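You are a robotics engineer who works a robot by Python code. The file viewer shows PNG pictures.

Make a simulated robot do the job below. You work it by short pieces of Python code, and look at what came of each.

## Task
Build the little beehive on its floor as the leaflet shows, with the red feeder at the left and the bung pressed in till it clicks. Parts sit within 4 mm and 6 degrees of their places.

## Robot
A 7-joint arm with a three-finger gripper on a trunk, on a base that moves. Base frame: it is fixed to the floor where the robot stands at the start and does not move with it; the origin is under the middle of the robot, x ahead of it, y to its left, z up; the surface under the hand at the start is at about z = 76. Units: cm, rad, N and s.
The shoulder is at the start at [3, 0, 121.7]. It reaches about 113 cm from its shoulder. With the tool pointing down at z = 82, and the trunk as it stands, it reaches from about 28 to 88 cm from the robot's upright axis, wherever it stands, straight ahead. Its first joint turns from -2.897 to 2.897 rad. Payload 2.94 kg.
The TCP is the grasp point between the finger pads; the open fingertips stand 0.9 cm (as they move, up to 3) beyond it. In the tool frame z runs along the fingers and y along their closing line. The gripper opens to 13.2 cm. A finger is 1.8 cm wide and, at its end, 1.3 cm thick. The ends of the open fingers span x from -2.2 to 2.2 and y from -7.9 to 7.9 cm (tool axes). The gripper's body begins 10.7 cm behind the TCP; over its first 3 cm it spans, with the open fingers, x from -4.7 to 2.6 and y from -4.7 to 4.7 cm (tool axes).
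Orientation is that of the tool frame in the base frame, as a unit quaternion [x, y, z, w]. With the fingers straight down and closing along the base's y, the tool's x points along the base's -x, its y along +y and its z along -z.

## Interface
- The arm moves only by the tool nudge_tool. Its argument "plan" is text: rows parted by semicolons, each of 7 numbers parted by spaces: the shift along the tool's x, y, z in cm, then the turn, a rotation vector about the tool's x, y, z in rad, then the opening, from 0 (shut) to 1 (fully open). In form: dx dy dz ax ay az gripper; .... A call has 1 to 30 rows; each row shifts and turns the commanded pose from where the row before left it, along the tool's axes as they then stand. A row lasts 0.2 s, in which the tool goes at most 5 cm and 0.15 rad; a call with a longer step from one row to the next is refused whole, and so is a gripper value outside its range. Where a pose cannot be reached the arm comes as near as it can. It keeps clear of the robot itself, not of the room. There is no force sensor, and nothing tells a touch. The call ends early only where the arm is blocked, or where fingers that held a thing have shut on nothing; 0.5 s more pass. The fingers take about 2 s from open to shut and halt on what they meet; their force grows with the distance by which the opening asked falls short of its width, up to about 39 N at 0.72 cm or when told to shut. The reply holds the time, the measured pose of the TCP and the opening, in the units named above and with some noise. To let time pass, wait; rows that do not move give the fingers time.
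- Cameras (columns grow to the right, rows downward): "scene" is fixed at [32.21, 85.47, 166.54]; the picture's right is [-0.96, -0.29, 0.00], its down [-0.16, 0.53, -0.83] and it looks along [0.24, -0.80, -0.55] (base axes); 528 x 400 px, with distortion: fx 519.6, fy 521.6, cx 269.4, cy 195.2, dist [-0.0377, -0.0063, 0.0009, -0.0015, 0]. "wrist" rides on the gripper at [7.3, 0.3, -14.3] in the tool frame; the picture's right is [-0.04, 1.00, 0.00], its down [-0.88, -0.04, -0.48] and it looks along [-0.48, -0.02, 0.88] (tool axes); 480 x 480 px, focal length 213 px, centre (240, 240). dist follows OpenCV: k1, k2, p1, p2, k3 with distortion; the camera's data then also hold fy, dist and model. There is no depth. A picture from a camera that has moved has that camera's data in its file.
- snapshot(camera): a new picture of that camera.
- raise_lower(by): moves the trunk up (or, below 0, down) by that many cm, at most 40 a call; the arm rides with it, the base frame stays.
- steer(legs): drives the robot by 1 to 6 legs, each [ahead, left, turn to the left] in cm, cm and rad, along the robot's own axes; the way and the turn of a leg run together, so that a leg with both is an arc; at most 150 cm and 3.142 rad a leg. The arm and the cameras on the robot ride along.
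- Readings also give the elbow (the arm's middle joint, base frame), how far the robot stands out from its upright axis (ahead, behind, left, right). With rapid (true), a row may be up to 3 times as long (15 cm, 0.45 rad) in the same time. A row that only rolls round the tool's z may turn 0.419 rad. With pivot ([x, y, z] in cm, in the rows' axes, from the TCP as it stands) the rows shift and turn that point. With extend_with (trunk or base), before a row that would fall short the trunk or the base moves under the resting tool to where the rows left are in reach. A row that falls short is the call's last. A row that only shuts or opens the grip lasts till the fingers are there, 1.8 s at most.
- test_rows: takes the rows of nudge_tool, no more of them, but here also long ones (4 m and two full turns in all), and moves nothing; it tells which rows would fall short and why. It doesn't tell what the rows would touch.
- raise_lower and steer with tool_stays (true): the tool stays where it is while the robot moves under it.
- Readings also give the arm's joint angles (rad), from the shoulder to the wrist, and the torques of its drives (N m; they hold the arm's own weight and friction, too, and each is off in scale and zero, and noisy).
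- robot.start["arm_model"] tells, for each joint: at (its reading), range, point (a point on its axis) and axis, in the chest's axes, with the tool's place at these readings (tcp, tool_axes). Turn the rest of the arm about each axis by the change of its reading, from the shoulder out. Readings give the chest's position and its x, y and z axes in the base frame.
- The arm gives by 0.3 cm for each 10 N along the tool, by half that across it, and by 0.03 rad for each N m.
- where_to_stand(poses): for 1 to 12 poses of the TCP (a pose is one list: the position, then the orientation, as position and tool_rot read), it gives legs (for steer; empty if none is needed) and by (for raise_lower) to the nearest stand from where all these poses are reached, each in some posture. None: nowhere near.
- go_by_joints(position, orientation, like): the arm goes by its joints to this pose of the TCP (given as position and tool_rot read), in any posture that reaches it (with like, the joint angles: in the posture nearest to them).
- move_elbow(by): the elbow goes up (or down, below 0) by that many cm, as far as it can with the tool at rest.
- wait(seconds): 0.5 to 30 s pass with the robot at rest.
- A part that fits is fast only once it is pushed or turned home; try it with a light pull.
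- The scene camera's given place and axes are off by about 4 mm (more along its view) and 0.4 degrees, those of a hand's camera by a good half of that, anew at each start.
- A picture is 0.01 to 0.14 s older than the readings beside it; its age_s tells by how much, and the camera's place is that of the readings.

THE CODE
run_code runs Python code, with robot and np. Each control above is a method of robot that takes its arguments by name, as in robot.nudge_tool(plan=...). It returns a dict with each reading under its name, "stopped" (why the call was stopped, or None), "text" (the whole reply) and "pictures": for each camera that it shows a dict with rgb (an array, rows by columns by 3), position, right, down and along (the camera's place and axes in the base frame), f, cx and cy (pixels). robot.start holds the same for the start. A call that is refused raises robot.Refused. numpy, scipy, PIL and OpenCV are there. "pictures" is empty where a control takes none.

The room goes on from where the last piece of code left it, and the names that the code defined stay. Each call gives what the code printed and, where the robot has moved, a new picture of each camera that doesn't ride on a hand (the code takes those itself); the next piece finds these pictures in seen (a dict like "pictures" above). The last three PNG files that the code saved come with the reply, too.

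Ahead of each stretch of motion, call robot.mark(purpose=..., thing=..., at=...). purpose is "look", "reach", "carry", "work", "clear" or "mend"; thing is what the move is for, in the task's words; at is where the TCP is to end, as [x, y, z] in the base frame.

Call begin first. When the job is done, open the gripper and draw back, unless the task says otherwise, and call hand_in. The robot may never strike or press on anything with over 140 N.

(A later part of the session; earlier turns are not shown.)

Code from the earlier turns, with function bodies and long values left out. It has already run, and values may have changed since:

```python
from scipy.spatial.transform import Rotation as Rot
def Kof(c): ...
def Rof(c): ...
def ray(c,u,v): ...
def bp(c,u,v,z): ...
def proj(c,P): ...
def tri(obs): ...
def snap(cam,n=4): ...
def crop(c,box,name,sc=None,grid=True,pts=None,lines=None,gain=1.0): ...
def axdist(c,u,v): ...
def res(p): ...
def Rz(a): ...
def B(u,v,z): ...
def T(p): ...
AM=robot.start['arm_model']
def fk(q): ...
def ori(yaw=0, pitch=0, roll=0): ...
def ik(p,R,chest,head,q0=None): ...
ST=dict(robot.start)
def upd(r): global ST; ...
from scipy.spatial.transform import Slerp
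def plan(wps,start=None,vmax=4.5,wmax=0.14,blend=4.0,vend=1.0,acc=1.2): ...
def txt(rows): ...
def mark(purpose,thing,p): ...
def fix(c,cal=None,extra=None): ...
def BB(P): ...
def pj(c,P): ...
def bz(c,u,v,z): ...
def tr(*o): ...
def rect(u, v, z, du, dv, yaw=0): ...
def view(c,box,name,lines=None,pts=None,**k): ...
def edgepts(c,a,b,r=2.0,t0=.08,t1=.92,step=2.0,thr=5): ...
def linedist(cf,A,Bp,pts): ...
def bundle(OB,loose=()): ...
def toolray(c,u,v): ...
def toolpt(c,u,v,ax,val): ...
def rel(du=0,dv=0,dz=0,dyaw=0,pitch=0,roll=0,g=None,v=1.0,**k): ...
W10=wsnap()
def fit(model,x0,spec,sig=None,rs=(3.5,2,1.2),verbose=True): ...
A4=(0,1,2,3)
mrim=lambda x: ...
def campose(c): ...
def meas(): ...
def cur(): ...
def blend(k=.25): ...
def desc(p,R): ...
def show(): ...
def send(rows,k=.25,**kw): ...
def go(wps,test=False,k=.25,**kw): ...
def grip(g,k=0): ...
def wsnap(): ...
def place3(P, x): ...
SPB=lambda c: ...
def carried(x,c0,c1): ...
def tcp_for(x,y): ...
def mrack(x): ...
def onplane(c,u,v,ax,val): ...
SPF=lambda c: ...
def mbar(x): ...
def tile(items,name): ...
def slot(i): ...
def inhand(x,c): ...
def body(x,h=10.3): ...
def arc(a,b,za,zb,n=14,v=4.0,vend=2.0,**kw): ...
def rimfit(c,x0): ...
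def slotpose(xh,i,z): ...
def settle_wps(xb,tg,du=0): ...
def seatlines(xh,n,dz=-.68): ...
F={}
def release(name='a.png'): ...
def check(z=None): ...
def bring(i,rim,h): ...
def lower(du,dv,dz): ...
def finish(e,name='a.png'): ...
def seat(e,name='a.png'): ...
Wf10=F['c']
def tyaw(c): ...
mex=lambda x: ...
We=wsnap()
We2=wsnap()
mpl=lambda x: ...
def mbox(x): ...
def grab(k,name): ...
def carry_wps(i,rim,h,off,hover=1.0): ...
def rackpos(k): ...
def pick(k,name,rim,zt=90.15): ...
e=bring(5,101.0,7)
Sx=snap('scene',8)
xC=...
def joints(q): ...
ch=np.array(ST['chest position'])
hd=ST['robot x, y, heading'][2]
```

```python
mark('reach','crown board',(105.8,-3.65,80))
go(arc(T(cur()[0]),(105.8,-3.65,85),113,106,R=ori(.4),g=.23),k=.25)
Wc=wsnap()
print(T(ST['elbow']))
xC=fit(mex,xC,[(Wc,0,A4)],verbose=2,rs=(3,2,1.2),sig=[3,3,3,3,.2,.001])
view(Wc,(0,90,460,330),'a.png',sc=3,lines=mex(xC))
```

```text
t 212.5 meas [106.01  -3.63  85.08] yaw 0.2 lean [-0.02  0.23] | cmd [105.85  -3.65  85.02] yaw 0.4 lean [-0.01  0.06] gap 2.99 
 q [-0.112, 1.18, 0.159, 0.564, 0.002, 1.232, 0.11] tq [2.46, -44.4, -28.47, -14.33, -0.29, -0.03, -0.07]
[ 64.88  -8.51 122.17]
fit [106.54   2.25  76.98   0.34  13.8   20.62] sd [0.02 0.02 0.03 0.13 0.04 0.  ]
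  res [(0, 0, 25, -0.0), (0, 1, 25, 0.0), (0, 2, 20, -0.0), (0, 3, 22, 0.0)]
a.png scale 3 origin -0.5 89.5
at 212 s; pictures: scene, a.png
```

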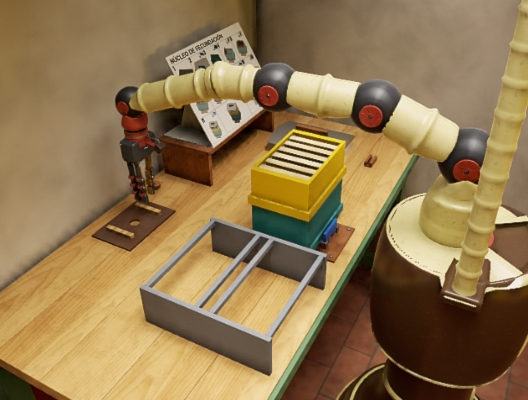

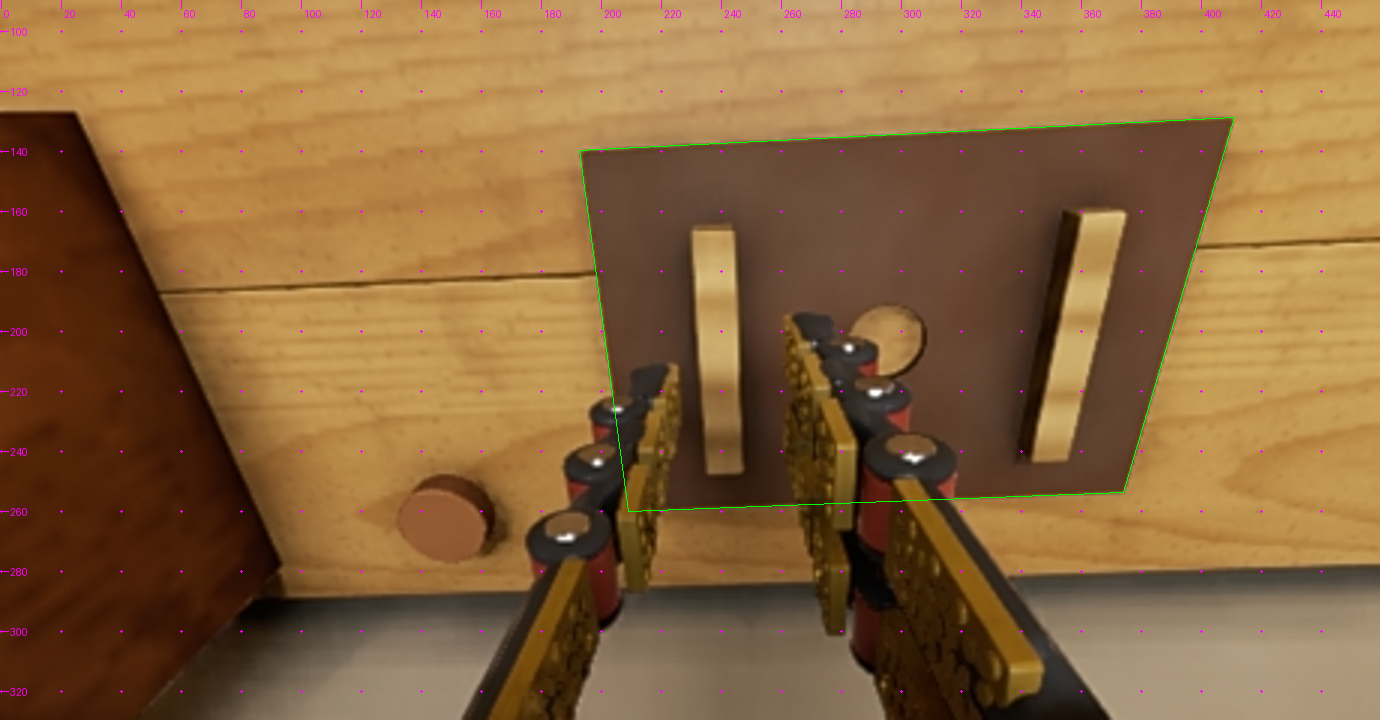

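```python
a,b=bz(Wc,237.3,166.5,78.35),bz(Wc,241,247.5,78.35);print(a,b)
vc=(a[1]+b[1])/2-.05
go([dict(p=(105.9,vc,80.0),R=ori(.35),g=.2,v=2)],k=.15)
grip(0);assert 1.2<ST['finger_gap']<1.6
Wc2=wsnap()
mcb=lambda x:[place3(rect(0,0,0,13.78,20.62),x)]
xc=fit(mcb,[*xC[:4],0,0],[(Wc2,0,A4)],sig=[1,1,.5,2,.3,.3],verbose=2,rs=(3.5,2,1.2))
view(Wc2,(0,100,480,340),'a.png',sc=3,lines=mcb(xc))
x_=xc.copy();x_[4:]=[0,-.5]
w=tcp_for(x_,[63.35,-16.57,102.6,.35,0,0]);p=T(cur()[0]);q=w['p'];print(q)
wp=arc(p,(q[0],q[1],108.5),116,116,n=20,R=w['R'])+[dict(w,v=1.2)]
print(np.array([x['p'] for x in wp])[::2]);go(wp,test=True,acc=.8)
```

```text
[102.11  -3.91  78.35] [111.05  -3.89  78.35]
t 214.5 meas [105.86  -3.82  80.05] yaw 0.2 lean [-0.01  0.11] | cmd [105.89  -3.93  80.01] yaw 0.3 lean [-0.01  0.02] gap 2.59 
 q [-0.108, 1.243, 0.168, 0.543, 0.002, 1.183, 0.108] tq [2.22, -44.98, -28.44, -14.08, -0.34, -0.06, -0.05]
t 215.8 meas [105.85  -3.84  79.97] yaw 0.3 lean [-0.22 -0.14] | cmd [105.89  -3.93  80.01] yaw 0.3 lean [-0.01  0.02] gap 1.4 
 q [-0.108, 1.243, 0.168, 0.543, 0.0, 1.185, 0.108] tq [2.25, -46.26, -27.79, -13.54, -0.34, -0.32, -0.08]
fit [106.45   2.39  76.86   0.37  -0.06  -0.11] sd [0.01 0.02 0.03 0.11 0.17 0.23]
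  res [(0, 0, 25, -0.1), (0, 1, 25, 0.1), (0, 2, 17, -0.1), (0, 3, 23, 0.1)]
a.png scale 3 origin -0.5 99.5
[ 62.79 -22.91 105.69]
[[105.58  -4.07  85.14]
 [103.28  -5.08  93.87]
 [ 99.16  -6.9  100.7 ]
 [ 93.75  -9.28 105.79]
 [ 87.56 -12.   109.33]
 [ 81.12 -14.84 111.47]
 [ 74.94 -17.57 112.4 ]
 [ 69.53 -19.95 112.27]
 [ 65.41 -21.76 111.27]
 [ 63.1  -22.78 109.57]
 [ 62.79 -22.91 105.69]]
24 every row is in reach
at 216 s; pictures: scene, a.png
```

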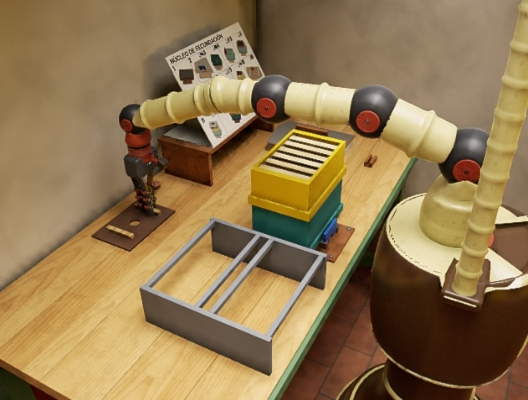

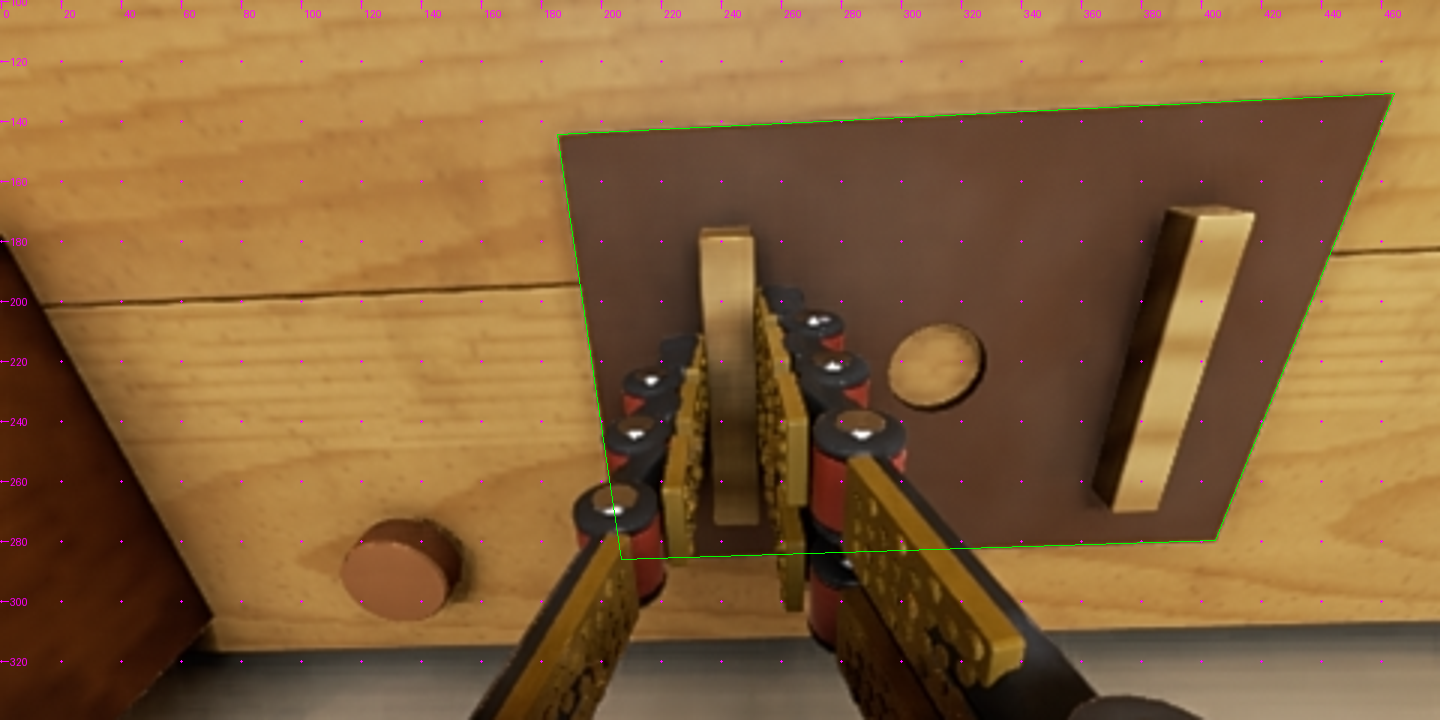

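```python
mark('carry','crown board',(q[0],q[1],104.1))
go(wp,acc=.8,k=.15,vend=.4)
Wc3=wsnap();print(carried(xc,Wc2,Wc3))
xc3=fit(mcb,carried(xc,Wc2,Wc3),[(Wc3,0,A4)],sig=[1,1,.5,2,2,2],verbose=2,rs=(4,2,1.2))
xh=fit(mrim,F['xh'],[(Wc3,0,A4)],sig=[.5,.5,.3,.5,.001,.001,.001,.001],rs=(2,1.2),verbose=2)
view(Wc3,(140,100,480,310),'a.png',sc=4,lines=mcb(xc3)+mrim(xh)[:1])
```

```text
t 221.5 meas [ 62.86 -22.91 105.69] yaw 0.3 lean [-0.15  0.33] | cmd [ 62.8  -22.92 105.69] yaw 0.3 lean [-0.03  0.49] gap 1.4 
 q [0.237, -0.22, 0.539, 1.894, 0.009, 0.927, -0.244] tq [2.78, -15.25, -19.75, -12.6, -0.2, -0.16, -0.08]
[ 63.48 -16.68 102.68   0.42  -0.17   0.36]
fit [ 63.48 -16.68 102.65   0.43  -0.23   0.37] sd [0.01 0.03 0.03 0.12 0.21 0.31]
  res [(0, 0, 24, -0.0), (0, 1, 25, -0.0), (0, 2, 17, 0.0), (0, 3, 23, 0.0)]
fit [ 63.28 -16.6  101.06   0.4   15.62  24.15  14.08  21.  ] sd [0.01 0.01 0.02 0.1  0.   0.   0.   0.  ]
  res [(0, 0, 23, 0.1), (0, 1, 25, -0.0), (0, 2, 4, 0.5), (0, 3, 23, -0.0)]
a.png scale 4 origin 139.5 99.5
at 222 s; pictures: scene, a.png
```

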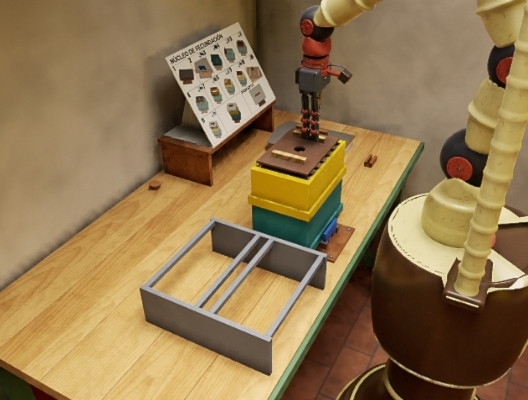

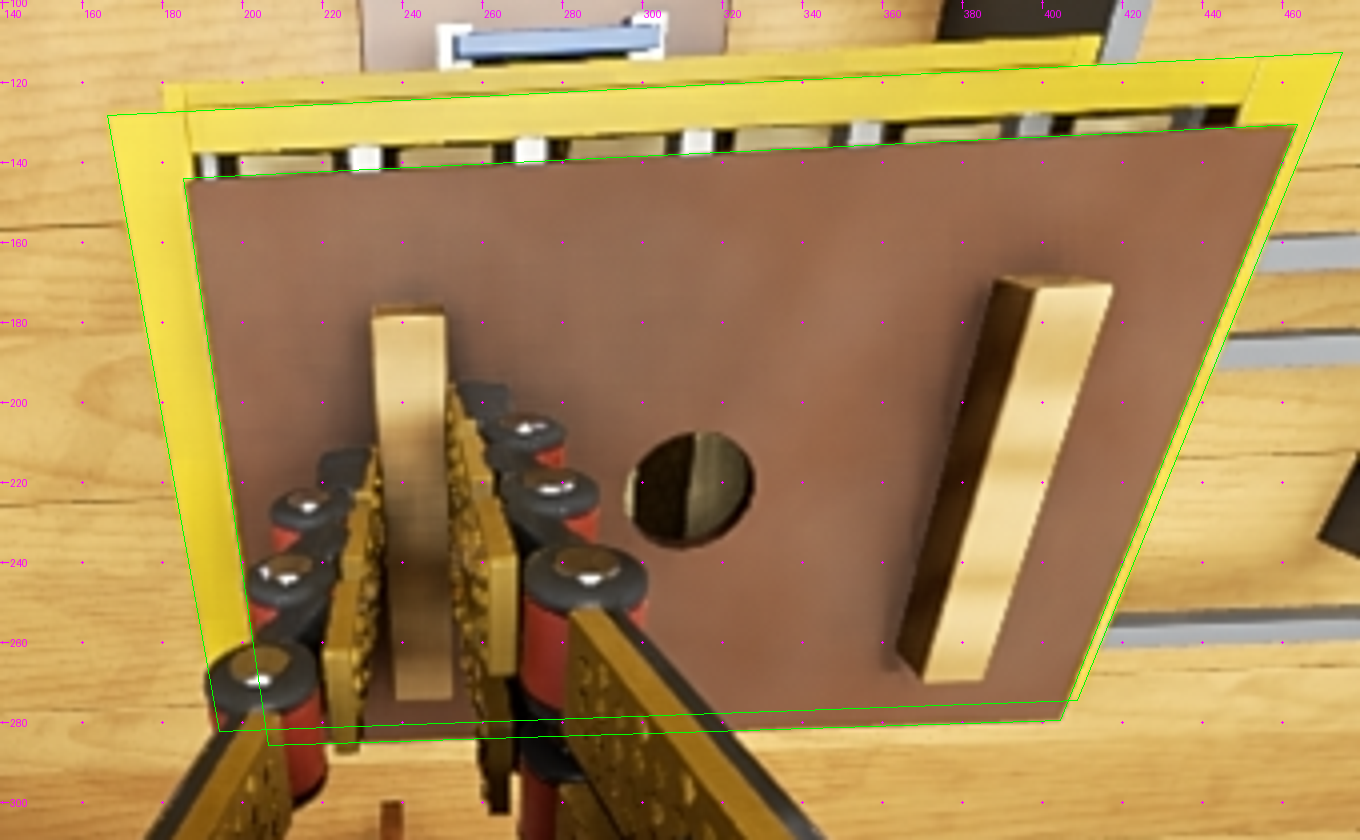

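```python
go([dict(tcp_for(xc3,[xh[0]-.03,xh[1],xh[2]+.75,xh[3],0,0]),v=.5)],k=0)
Wc4=wsnap()
xc4=carried(xc3,Wc3,Wc4)
xh=fit(mrim,xh,[(Wc4,0,A4)],sig=[.5,.5,.3,.5,.001,.001,.001,.001],rs=(2,1.2));e=xc4[:4]-xh[:4];print(e,xc4[4:])
assert abs(e[0]+.03)<.1 and abs(e[1])<.15 and abs(e[3])<.4
lower(-(e[0]+.03)*.8,-e[1]*.8,.03-e[2])
Wc5=wsnap()
xc5=fit(mcb,carried(xc3,Wc3,Wc5),[(Wc5,0,A4)],sig=[1,1,.5,2,2,2],rs=(1,1));print(carried(xc3,Wc3,Wc5))
xh=fit(mrim,xh,[(Wc5,0,A4)],sig=[.5,.5,.3,.5,.001,.001,.001,.001],rs=(2,1.2));print(carried(xc3,Wc3,Wc5)[:4]-xh[:4])
view(Wc5,(140,100,480,310),'a.png',sc=4)
```

```text
t 222.5 meas [ 62.61 -22.68 104.91] yaw 0.1 lean [-0.47  0.07] | cmd [ 62.57 -22.82 104.9 ] yaw 0.3 lean [-0.26  0.12] gap 1.4 
 q [0.232, -0.216, 0.548, 1.901, -0.002, 0.913, -0.23] tq [2.92, -15.06, -19.77, -12.49, -0.3, -0.09, -0.02]
fit [ 63.28 -16.52 101.01   0.28  15.62  24.15  14.08  21.  ] sd [0.01 0.01 0.02 0.1  0.   0.   0.   0.  ]
  res 0.15655544354788586
[-0.06  0.03  0.75  0.03] [0.12 0.03]
t 223.4 meas [ 62.7  -22.92 104.11] yaw 0.5 lean [-0.24  0.09] | cmd [ 62.6  -22.85 104.18] yaw 0.3 lean [-0.26  0.12] gap 1.4 
 q [0.234, -0.213, 0.557, 1.904, 0.002, 0.892, -0.236] tq [2.25, -15.28, -19.96, -12.19, -0.37, -0.12, -0.01]
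fit [ 63.34 -16.62 101.12   0.43  -0.67   0.06] sd [0.01 0.03 0.03 0.14 0.28 0.38]
  res 0.1088749061030696
[ 63.29 -16.63 101.07   0.46  -0.12   0.15]
fit [ 63.3  -16.6  101.03   0.4   15.62  24.15  14.08  21.  ] sd [0.01 0.01 0.02 0.1  0.   0.   0.   0.  ]
  res 0.15430079130907692
[-0.   -0.03  0.04  0.05]
a.png scale 4 origin 139.5 99.5
at 223 s; pictures: scene, a.png
```

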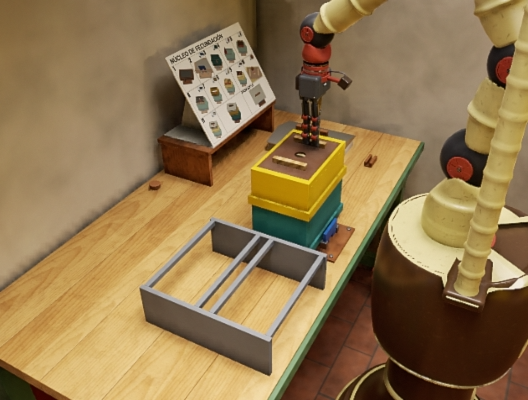

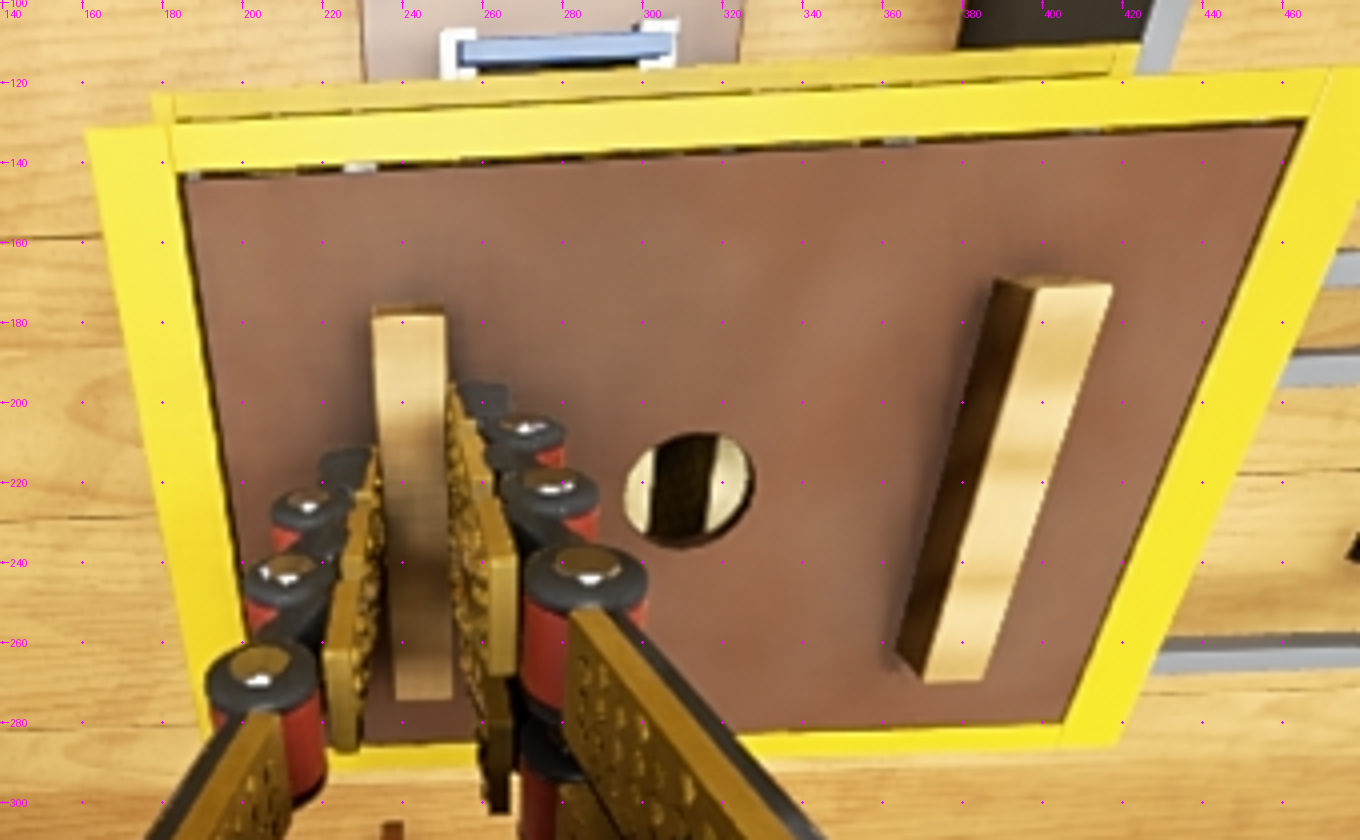

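```python
mark('clear','crown board',(62.7,-22.9,108))
send([[0,0,.08,0,0,0,0],[0,0,0,0,0,0,.18]],k=0);show()
Wc6=wsnap()
xh=fit(mrim,xh,[(Wc6,0,A4)],sig=[.5,.5,.3,.5,.001,.001,.001,.001],rs=(2,1.2))
def circ(u,v,z,r,n=24): a=np.linspace(0,2*np.pi,n+1);r=r*1.005;return np.c_[u+r*np.cos(a),v+r*np.sin(a),z+0*a]
mci=lambda x:[circ(*x)]
xo=fit(mci,[xh[0],xh[1],xh[2]-.1,1.45],[(Wc6,0,range(24))],sig=[1,1,.001,1],rs=(2,1.2))
print(tr((Wc,147,264.5),(Wc2,131.5,292.5),(We,85,348),(Sx,154.2,183)))
x0=tr((Wc,147,264.5),(Wc2,131.5,292.5),(We,85,348),(Sx,154.2,183))[0]
xg=fit(mci,[*x0,1.8],[(Wc,0,range(24)),(Wc2,0,range(24)),(We,0,range(24)),(Sx,0,range(24)),(W10,0,range(8,16))],rs=(2,1.2))
L=dict(lines=mci(xg)+[circ(xg[0],xg[1],76.9,xg[3])],gain=1.6)
tile([(Wc2,(100,260,165,320),9,L),(We,(65,322,115,365),9,L),(Sx,(140,172,170,197),16,L)],'a.png')
view(Wc6,(140,100,480,310),'b.png',sc=4,lines=mci(xo)+mcb(np.r_[xh[:2],xh[2]-.1,xh[3],0,0]))
tile([(Wc2,(100,260,165,320),9,dict(gain=1.8)),(Wc,(120,235,180,290),9,dict(gain=1.8)),(W10,(0,165,40,210),10,dict(gain=1.6))],'c.png')
```

```text
t 224.3 meas [ 62.6  -22.69 104.16] yaw 0.5 lean [-0.23 -0.02] | cmd [ 62.6  -22.85 104.1 ] yaw 0.3 lean [-0.26  0.12] gap 2.34 
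 q [0.23, -0.213, 0.559, 1.906, 0.0, 0.892, -0.232] tq [2.43, -13.88, -19.49, -12.32, -0.26, -0.02, -0.09]
fit [ 63.23 -16.56 101.02   0.43  15.62  24.15  14.08  21.  ] sd [0.01 0.01 0.02 0.1  0.   0.   0.   0.  ]
  res 0.12528147209469231
fit [ 63.18 -16.57 100.92   1.33] sd [0.02 0.02 0.   0.02]
  res 0.28004604364241525
(array([113.  , -15.37,  78.09]), array([ 0.23, -1.06, -0.79,  0.24, -1.46, -0.04, -0.91,  0.2 ]))
fit [113.5  -15.66  77.71   1.82] sd [0.05 0.04 0.05 0.01]
  res 0.2459328113103579
_t.png scale 9 origin 99.5 259.5
_t.png scale 9 origin 64.5 321.5
_t.png scale 16 origin 139.5 171.5
b.png scale 4 origin 139.5 99.5
_t.png scale 9 origin 99.5 259.5
_t.png scale 9 origin 119.5 234.5
_t.png scale 10 origin -0.5 164.5
at 224 s; pictures: scene, a.png, b.png, c.png
```

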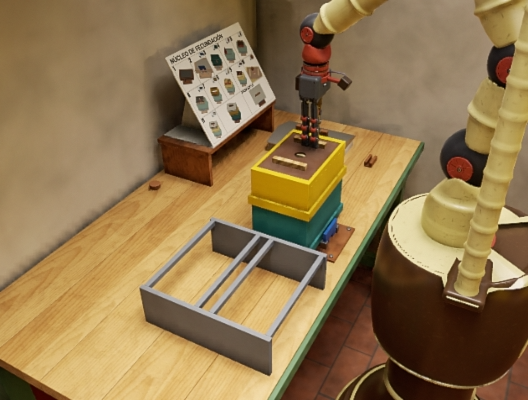

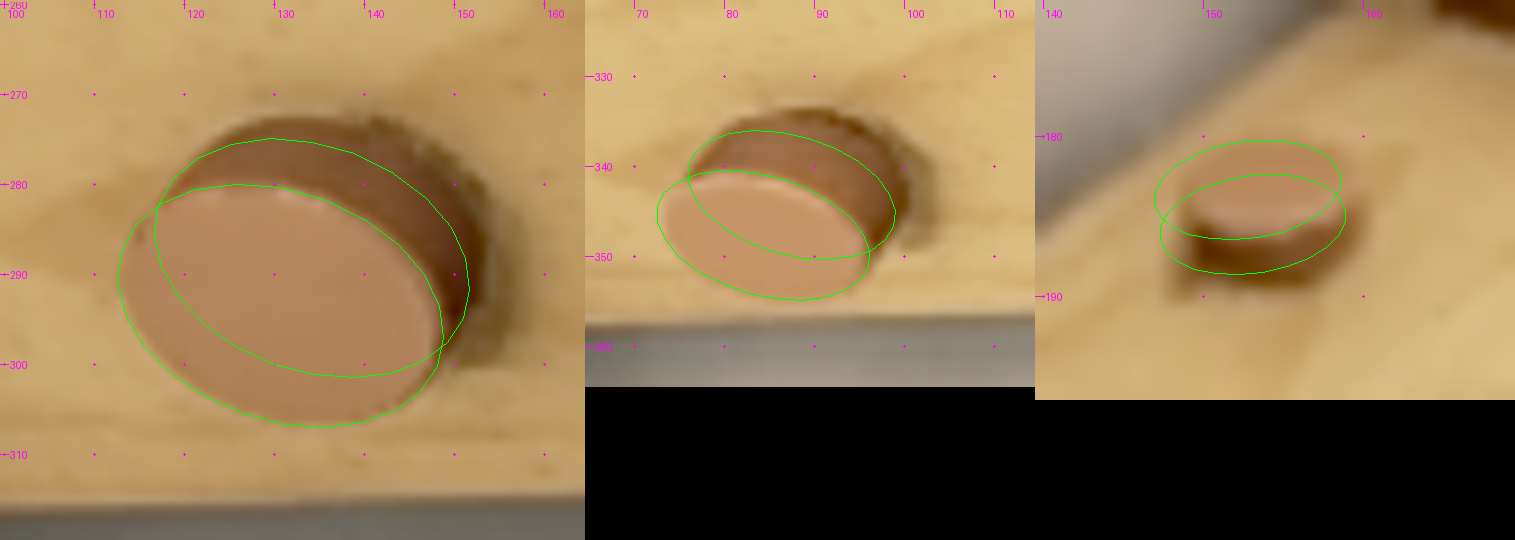

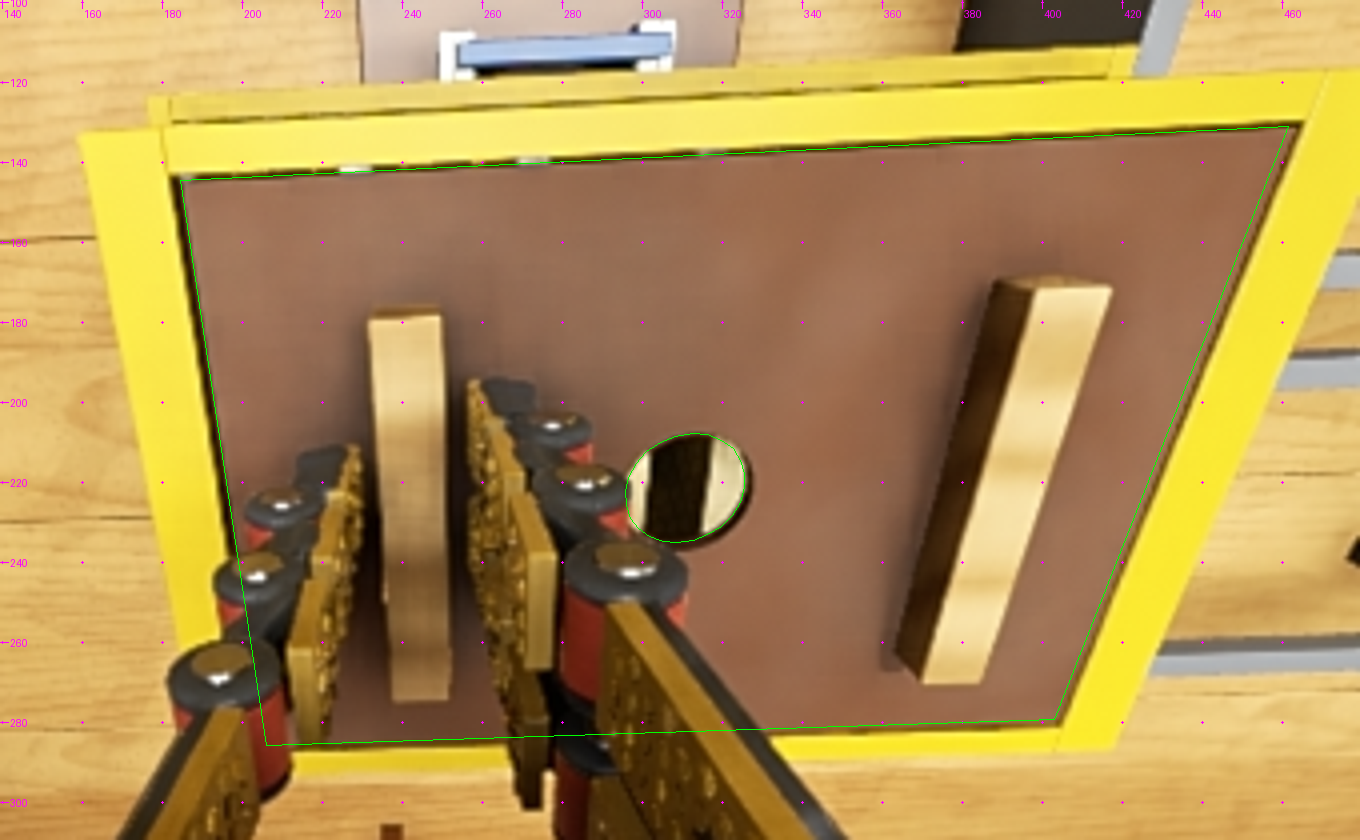

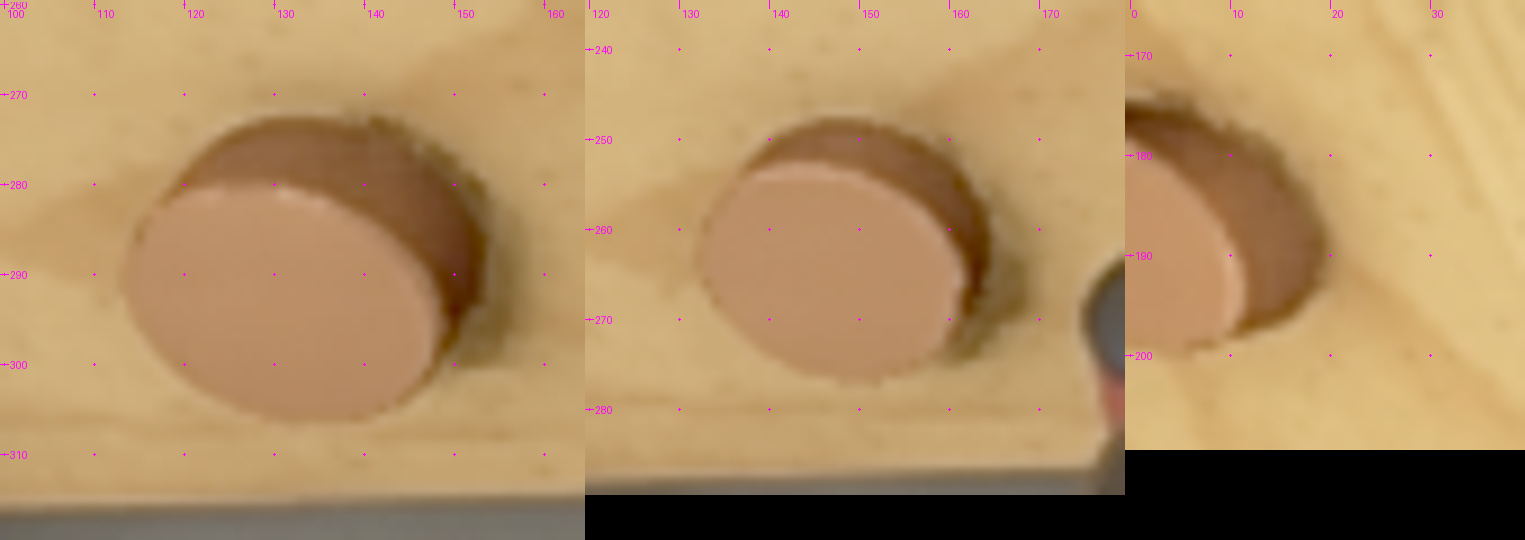

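```python
Rb=ori(0,11.5)
wp=arc(T(cur()[0]),(112.0,-15.3,84.5),114,107,R=Rb,g=.42)
sl=Slerp([0,1],Rot.from_matrix([cur()[1],Rb]))
for j,a in enumerate(wp): t=min(1,(j+1)/(len(wp)-3));a['R']=sl(t*t*(3-2*t)).as_matrix();a['g']=.18 if j<2 else .42
go(wp+[dict(p=(112.8,-15.3,80.2))],test=True)
mark('reach','bung',(112.5,-15.3,80.3))
go(wp,k=.25);print(T(ST['elbow']))
Wb=wsnap()
xg=fit(mci,[113.05,-15.35,78.05,1.78],[(Wb,0,range(24))],sig=[1,1,.001,1],rs=(4,2,1.2))
view(Wb,(180,130,310,270),'a.png',lines=mci(xg),gain=1.3)
```

```text
23 every row is in reach
t 229.7 meas [112.1  -15.27  84.52] yaw -0.1 lean [11.44 -0.18] | cmd [112.02 -15.29  84.5 ] yaw -0.0 lean [11.48 -0.04] gap 5.51 
 q [0.026, 1.206, 0.157, 0.536, 0.002, 1.037, -0.021] tq [2.1, -45.43, -29.03, -14.72, -0.31, -0.52, -0.01]
[ 65.6  -14.46 121.17]
fit [113.21 -15.48  78.05   1.73] sd [0.02 0.02 0.   0.02]
  res 0.18239461327118184
a.png scale 7 origin 179.5 129.5
at 230 s; pictures: scene, a.png
```

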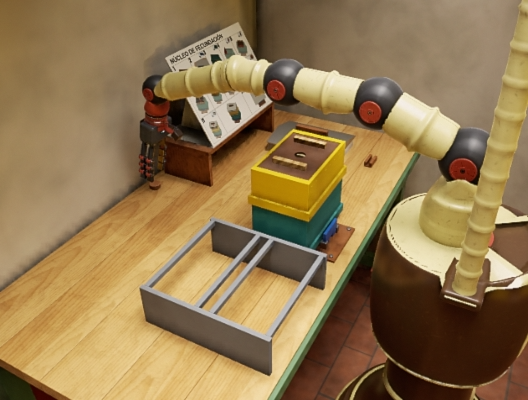

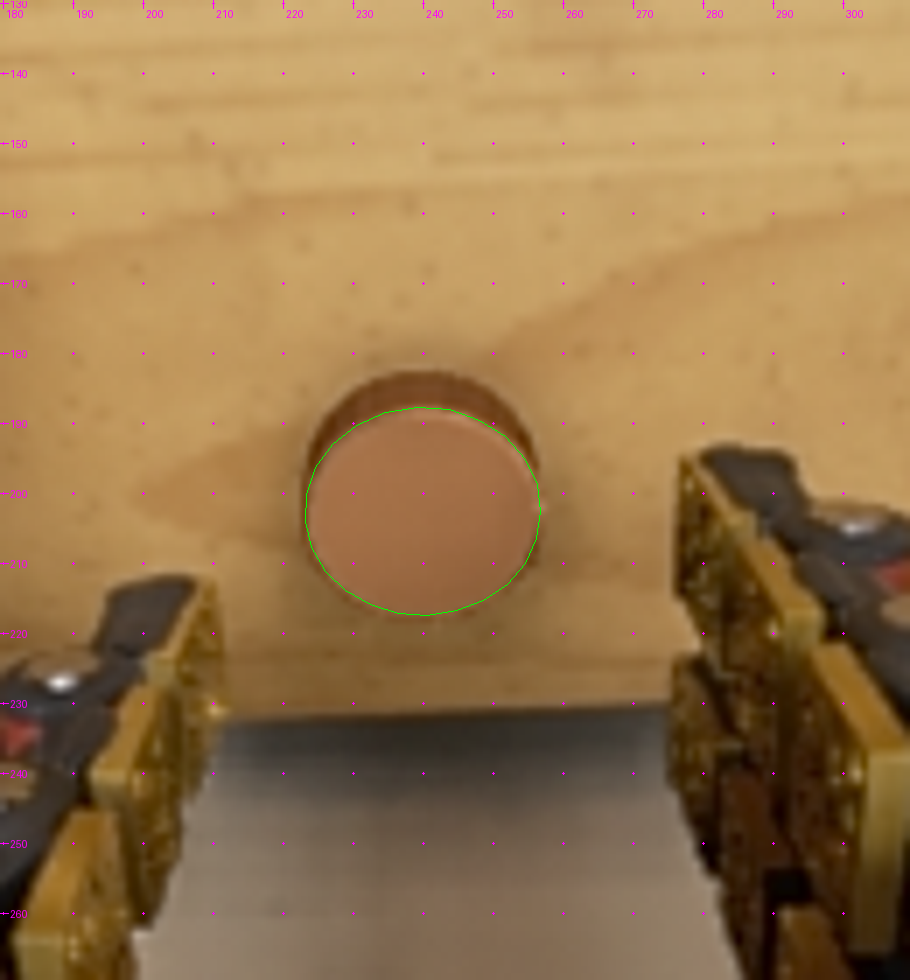

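```python
mbg=lambda x:[circ(x[0],x[1],x[2],x[3]),circ(x[0],x[1],x[2]-x[4],x[3]+.03)]
xg=fit(mbg,[113.2,-15.45,78.0,1.77,1.2],[(Wb,0,range(24)),(Wb,1,range(8,16)),(Wc,0,range(24)),(Wc,1,range(6,14)),(Wc2,0,range(24)),(Wc2,1,range(6,14)),(We,0,range(24)),(We,1,range(5,13)),(W10,0,range(9,16))],rs=(2,1.2),sig=[1,1,1,.3,.5])
L=dict(lines=mbg(xg),gain=1.6)
tile([(Wb,(215,175,265,225),9,L),(Wc2,(105,265,160,315),9,L),(We,(65,322,115,365),9,L),(W10,(0,165,30,210),9,L)],'a.png')
```

```text
fit [113.38 -15.55  77.83   1.8    1.15] sd [0.03 0.02 0.03 0.01 0.04]
  res 0.3515920504181086
_t.png scale 9 origin 214.5 174.5
_t.png scale 9 origin 104.5 264.5
_t.png scale 9 origin 64.5 321.5
_t.png scale 9 origin -0.5 164.5
at 230 s; pictures: a.png
```

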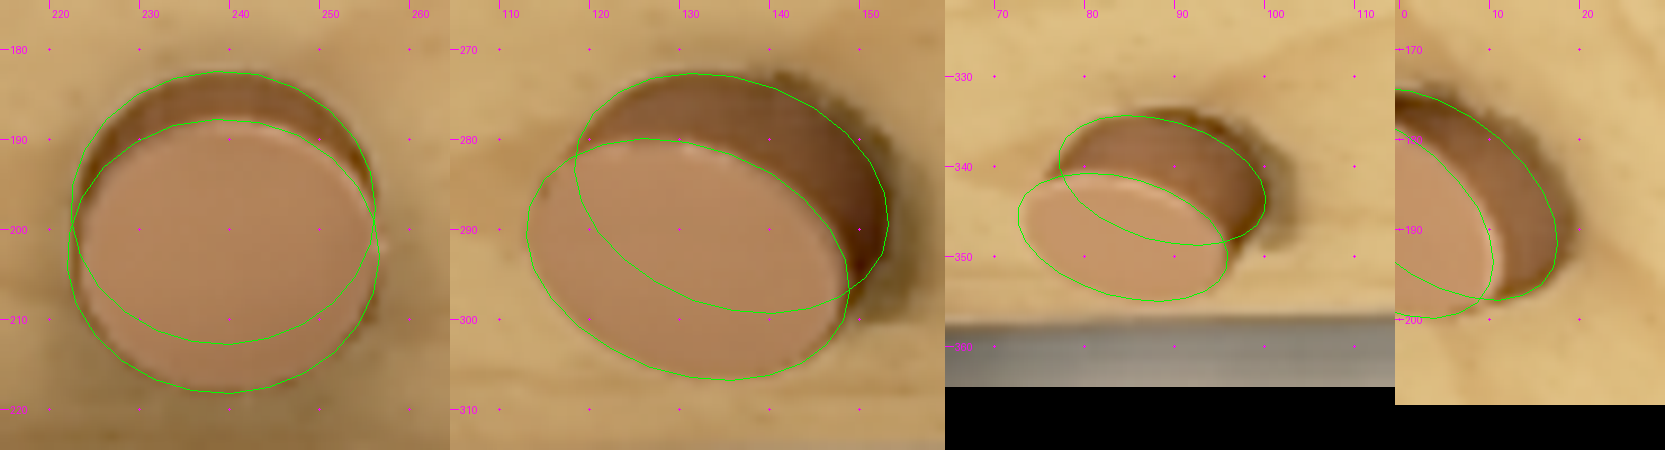

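```python
go([dict(p=(112.7,-15.53,80.2),R=Rb,g=.36,v=1.5)],k=.1)
grip(0)
Wb2=wsnap()
xg2=fit(mbg,[113.25,-15.48,78.0,1.75,1.2],[(Wb2,0,list(range(8,16))+[21,22,23,0,1,2]),(Wb2,1,range(9,15))],rs=(3,2,1.2),sig=[1,1,.001,.3,.5])
print(inhand(xg2,Wb2))
Sb=snap('scene',6)
tile([(Wb2,(200,180,290,270),9,dict(lines=mbg(xg2),gain=1.5)),(Sb,(130,150,180,200),14,dict(gain=1.5))],'a.png')
```

```text
t 231.0 meas [112.58 -15.54  80.31] yaw -0.1 lean [11.65 -0.05] | cmd [112.69 -15.53  80.21] yaw -0.0 lean [11.52 -0.01] gap 4.72 
 q [0.031, 1.3, 0.136, 0.478, 0.007, 1.018, -0.026] tq [2.4, -45.14, -28.51, -14.46, -0.32, -0.6, -0.06]
t 232.1 meas [112.77 -15.43  80.29] yaw 0.0 lean [11.43 -0.06] | cmd [112.69 -15.53  80.21] yaw -0.0 lean [11.52 -0.01] gap 3.52 
 q [0.03, 1.314, 0.126, 0.468, 0.003, 1.028, -0.024] tq [2.65, -45.71, -28.13, -14.0, -0.21, -0.38, -0.09]
fit [113.31 -15.38  78.     1.74   1.15] sd [0.02 0.03 0.   0.02 0.07]
  res 0.06959483769827872
[-0.09  0.06  2.27]
_t.png scale 9 origin 199.5 179.5
_t.png scale 14 origin 129.5 149.5
at 232 s; pictures: scene, a.png
```

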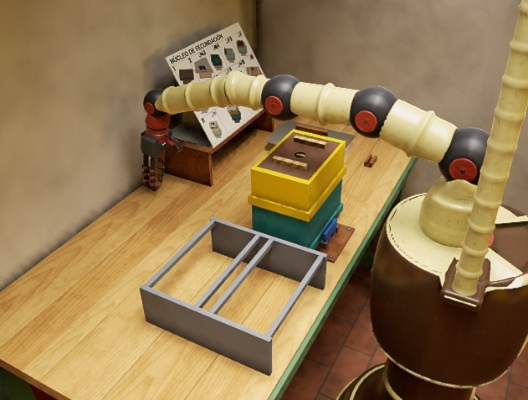

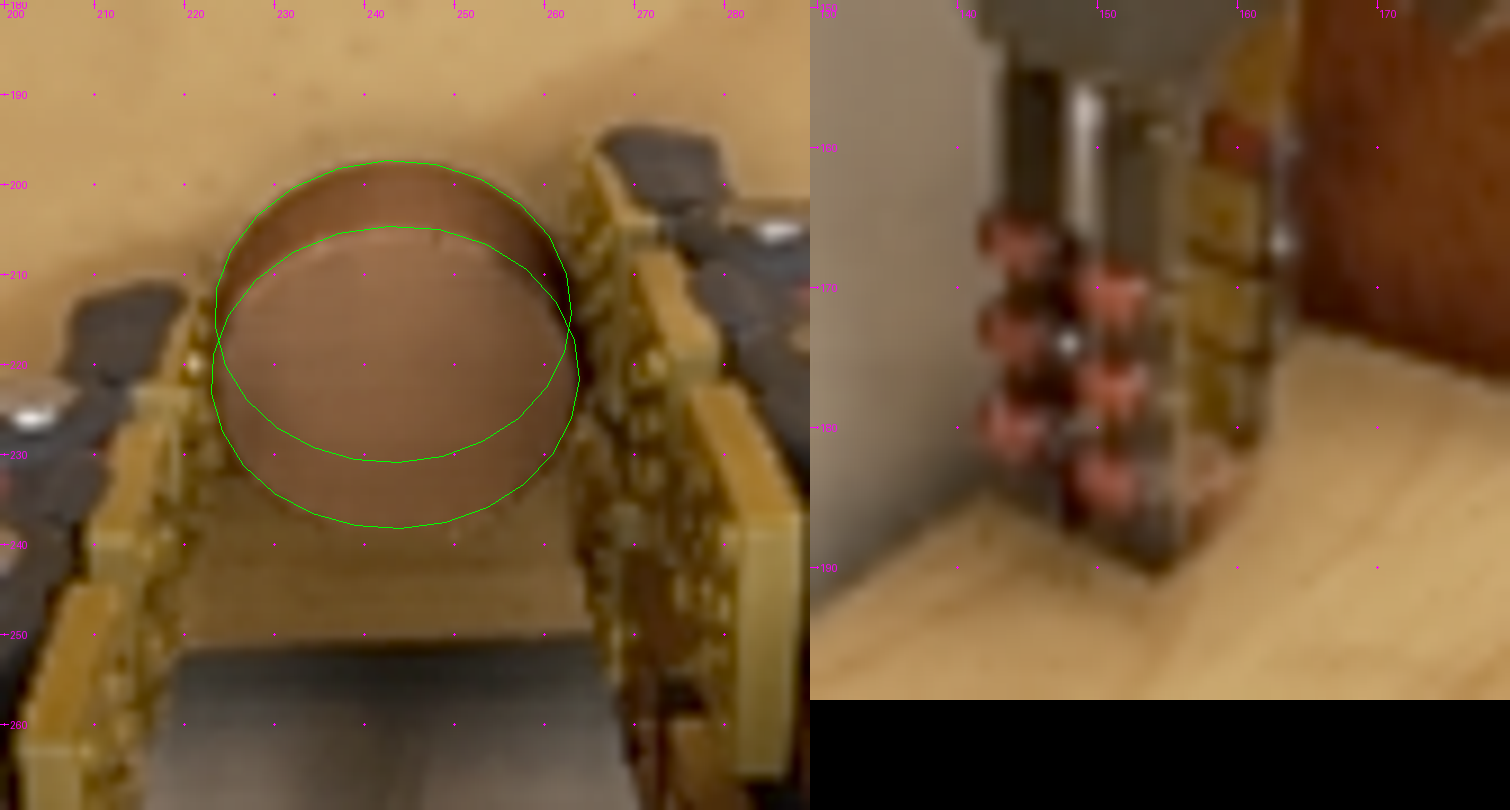

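```python
xb_=np.r_[xg2[:3],0,0,0]
w=tcp_for(xb_,[63.33,-16.52,102.95,0,0,0]);p=T(cur()[0]);q=w['p'];print(q)
mark('carry','bung',(q[0],q[1],104.4))
go(arc(p,(q[0],q[1],107.5),114,115,n=20)+[dict(w,v=1.2)],k=.15,vend=.4)
Wb3=wsnap();Sb3=snap('scene',6)
xh=fit(mrim,xh,[(Wb3,0,A4)],sig=[.5,.5,.3,.5,.001,.001,.001,.001],rs=(3,2,1.2),verbose=2)
xb3=carried(xb_,Wb2,Wb3);print(xb3,xb3[:3]-xh[:3])
view(Wb3,(60,130,420,340),'a.png',sc=4,lines=mbg(np.r_[xb3[:3],1.74,1.15])+mrim(xh)[:1]+[circ(xh[0],xh[1],xh[2]-.1,1.4)])
tile([(Wb3,(200,170,290,260),8,dict(gain=1.3)),(Sb3,(275,125,325,175),14,dict(gain=1.4))],'b.png')
xo=fit(mci,[xc3[0],xc3[1],xc3[2],1.4],[(Wc3,0,range(24))],sig=[1,1,.001,1],rs=(1.2,1.2));print(xo[:2]-xc3[:2])
```

```text
[ 62.71 -16.67 105.16]
t 237.7 meas [ 62.66 -16.71 105.04] yaw 0.0 lean [11.43 -0.06] | cmd [ 62.7  -16.67 105.14] yaw -0.0 lean [11.5  -0.02] gap 3.52 
 q [0.096, -0.372, 0.581, 2.044, 0.028, 0.688, -0.11] tq [2.6, -9.69, -18.09, -12.89, -0.27, -0.59, -0.04]
fit [ 63.21 -16.65 100.95   0.38  15.62  24.15  14.08  21.  ] sd [0.01 0.01 0.02 0.09 0.   0.   0.   0.  ]
  res [(0, 0, 25, -0.0), (0, 1, 25, 0.1), (0, 2, 15, -0.7), (0, 3, 25, 0.0)]
[ 63.11 -16.66 102.72  -0.02   0.02  -0.06] [-0.1  -0.02  1.77]
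a.png scale 4 origin 59.5 129.5
_t.png scale 8 origin 199.5 169.5
_t.png scale 14 origin 274.5 124.5
fit [ 63.51 -16.65 102.65   1.42] sd [0.02 0.02 0.   0.01]
  res 0.12122386197387358
[0.02 0.03]
at 238 s; pictures: scene, a.png, b.png
```

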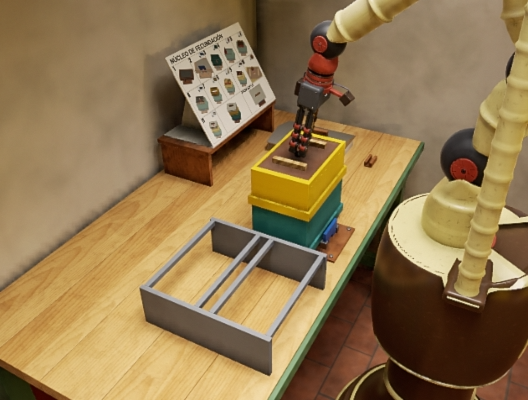

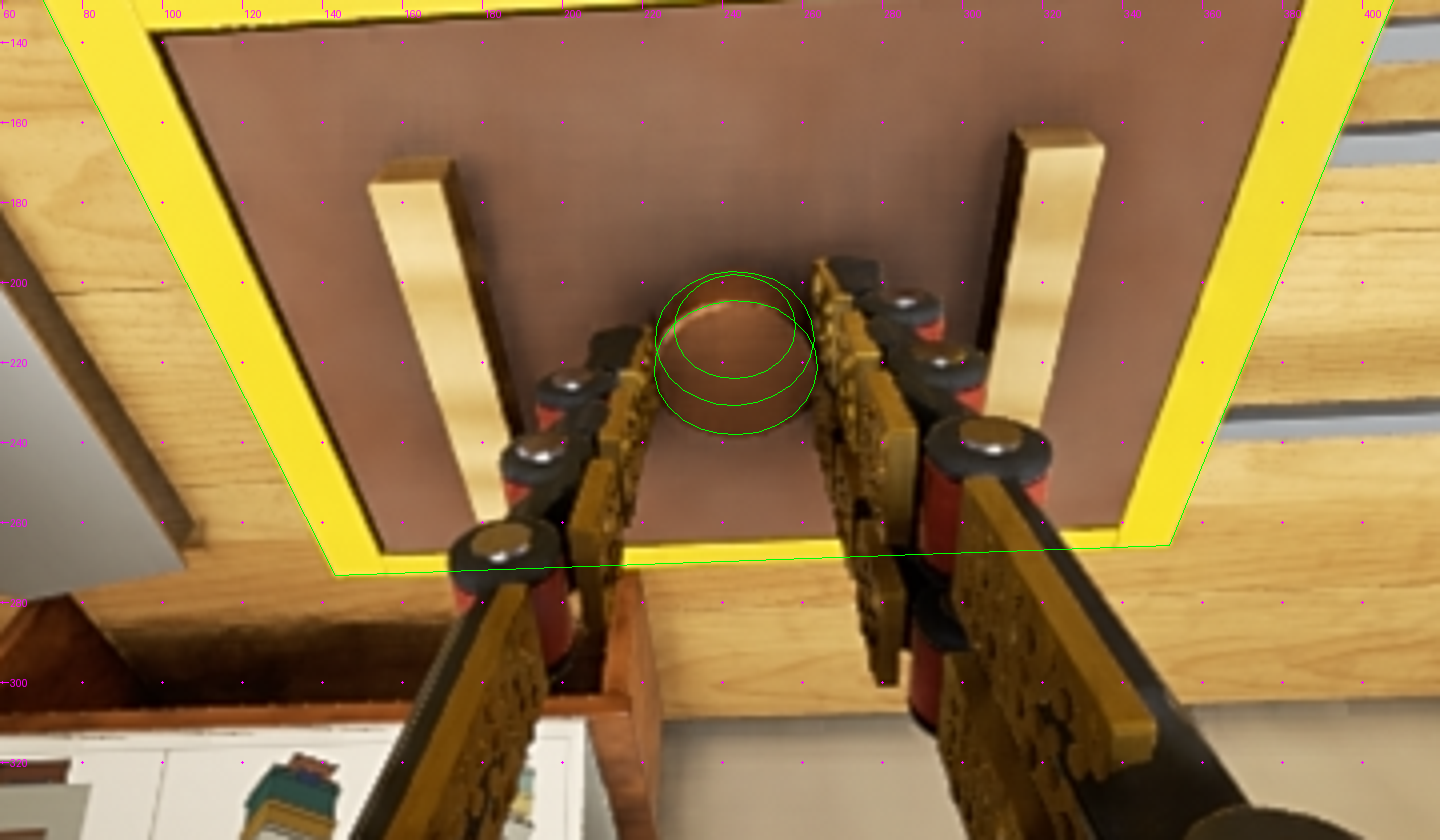

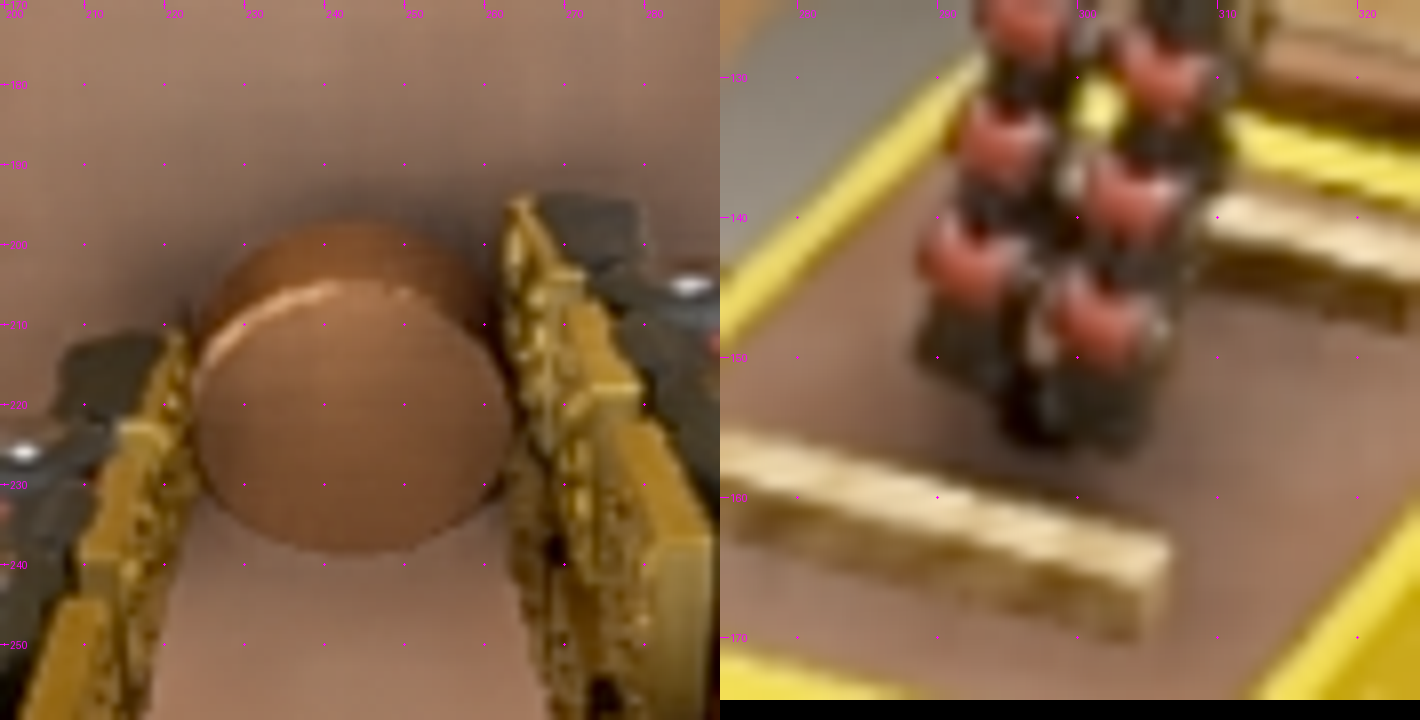

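```python
def bcheck():
    global xh
    c=wsnap();xh=fit(mrim,xh,[(c,0,A4)],sig=[.5,.5,.3,.5,.001,.001,.001,.001],rs=(2,1.2),verbose=False)
    x=carried(xb_,Wb2,c);print('bung - box',x[:3]-xh[:3],'tilt',x[4:6],'box',xh[:4]);return c
lower(.08,0,-.7)
Wb4=bcheck()
view(Wb4,(200,170,290,260),'a.png',sc=8,gain=1.3)
```

```text
t 238.6 meas [ 62.74 -16.65 104.48] yaw -0.1 lean [11.56 -0.29] | cmd [ 62.78 -16.67 104.44] yaw -0.0 lean [11.5  -0.02] gap 3.52 
 q [0.093, -0.367, 0.588, 2.046, 0.021, 0.672, -0.103] tq [1.67, -9.35, -16.71, -11.25, -0.06, -0.39, -0.06]
bung - box [-0.01  0.01  1.21] tilt [-0.12 -0.23] box [ 63.21 -16.61 100.99   0.35]
a.png scale 8 origin 199.5 169.5
at 239 s; pictures: scene, a.png
```

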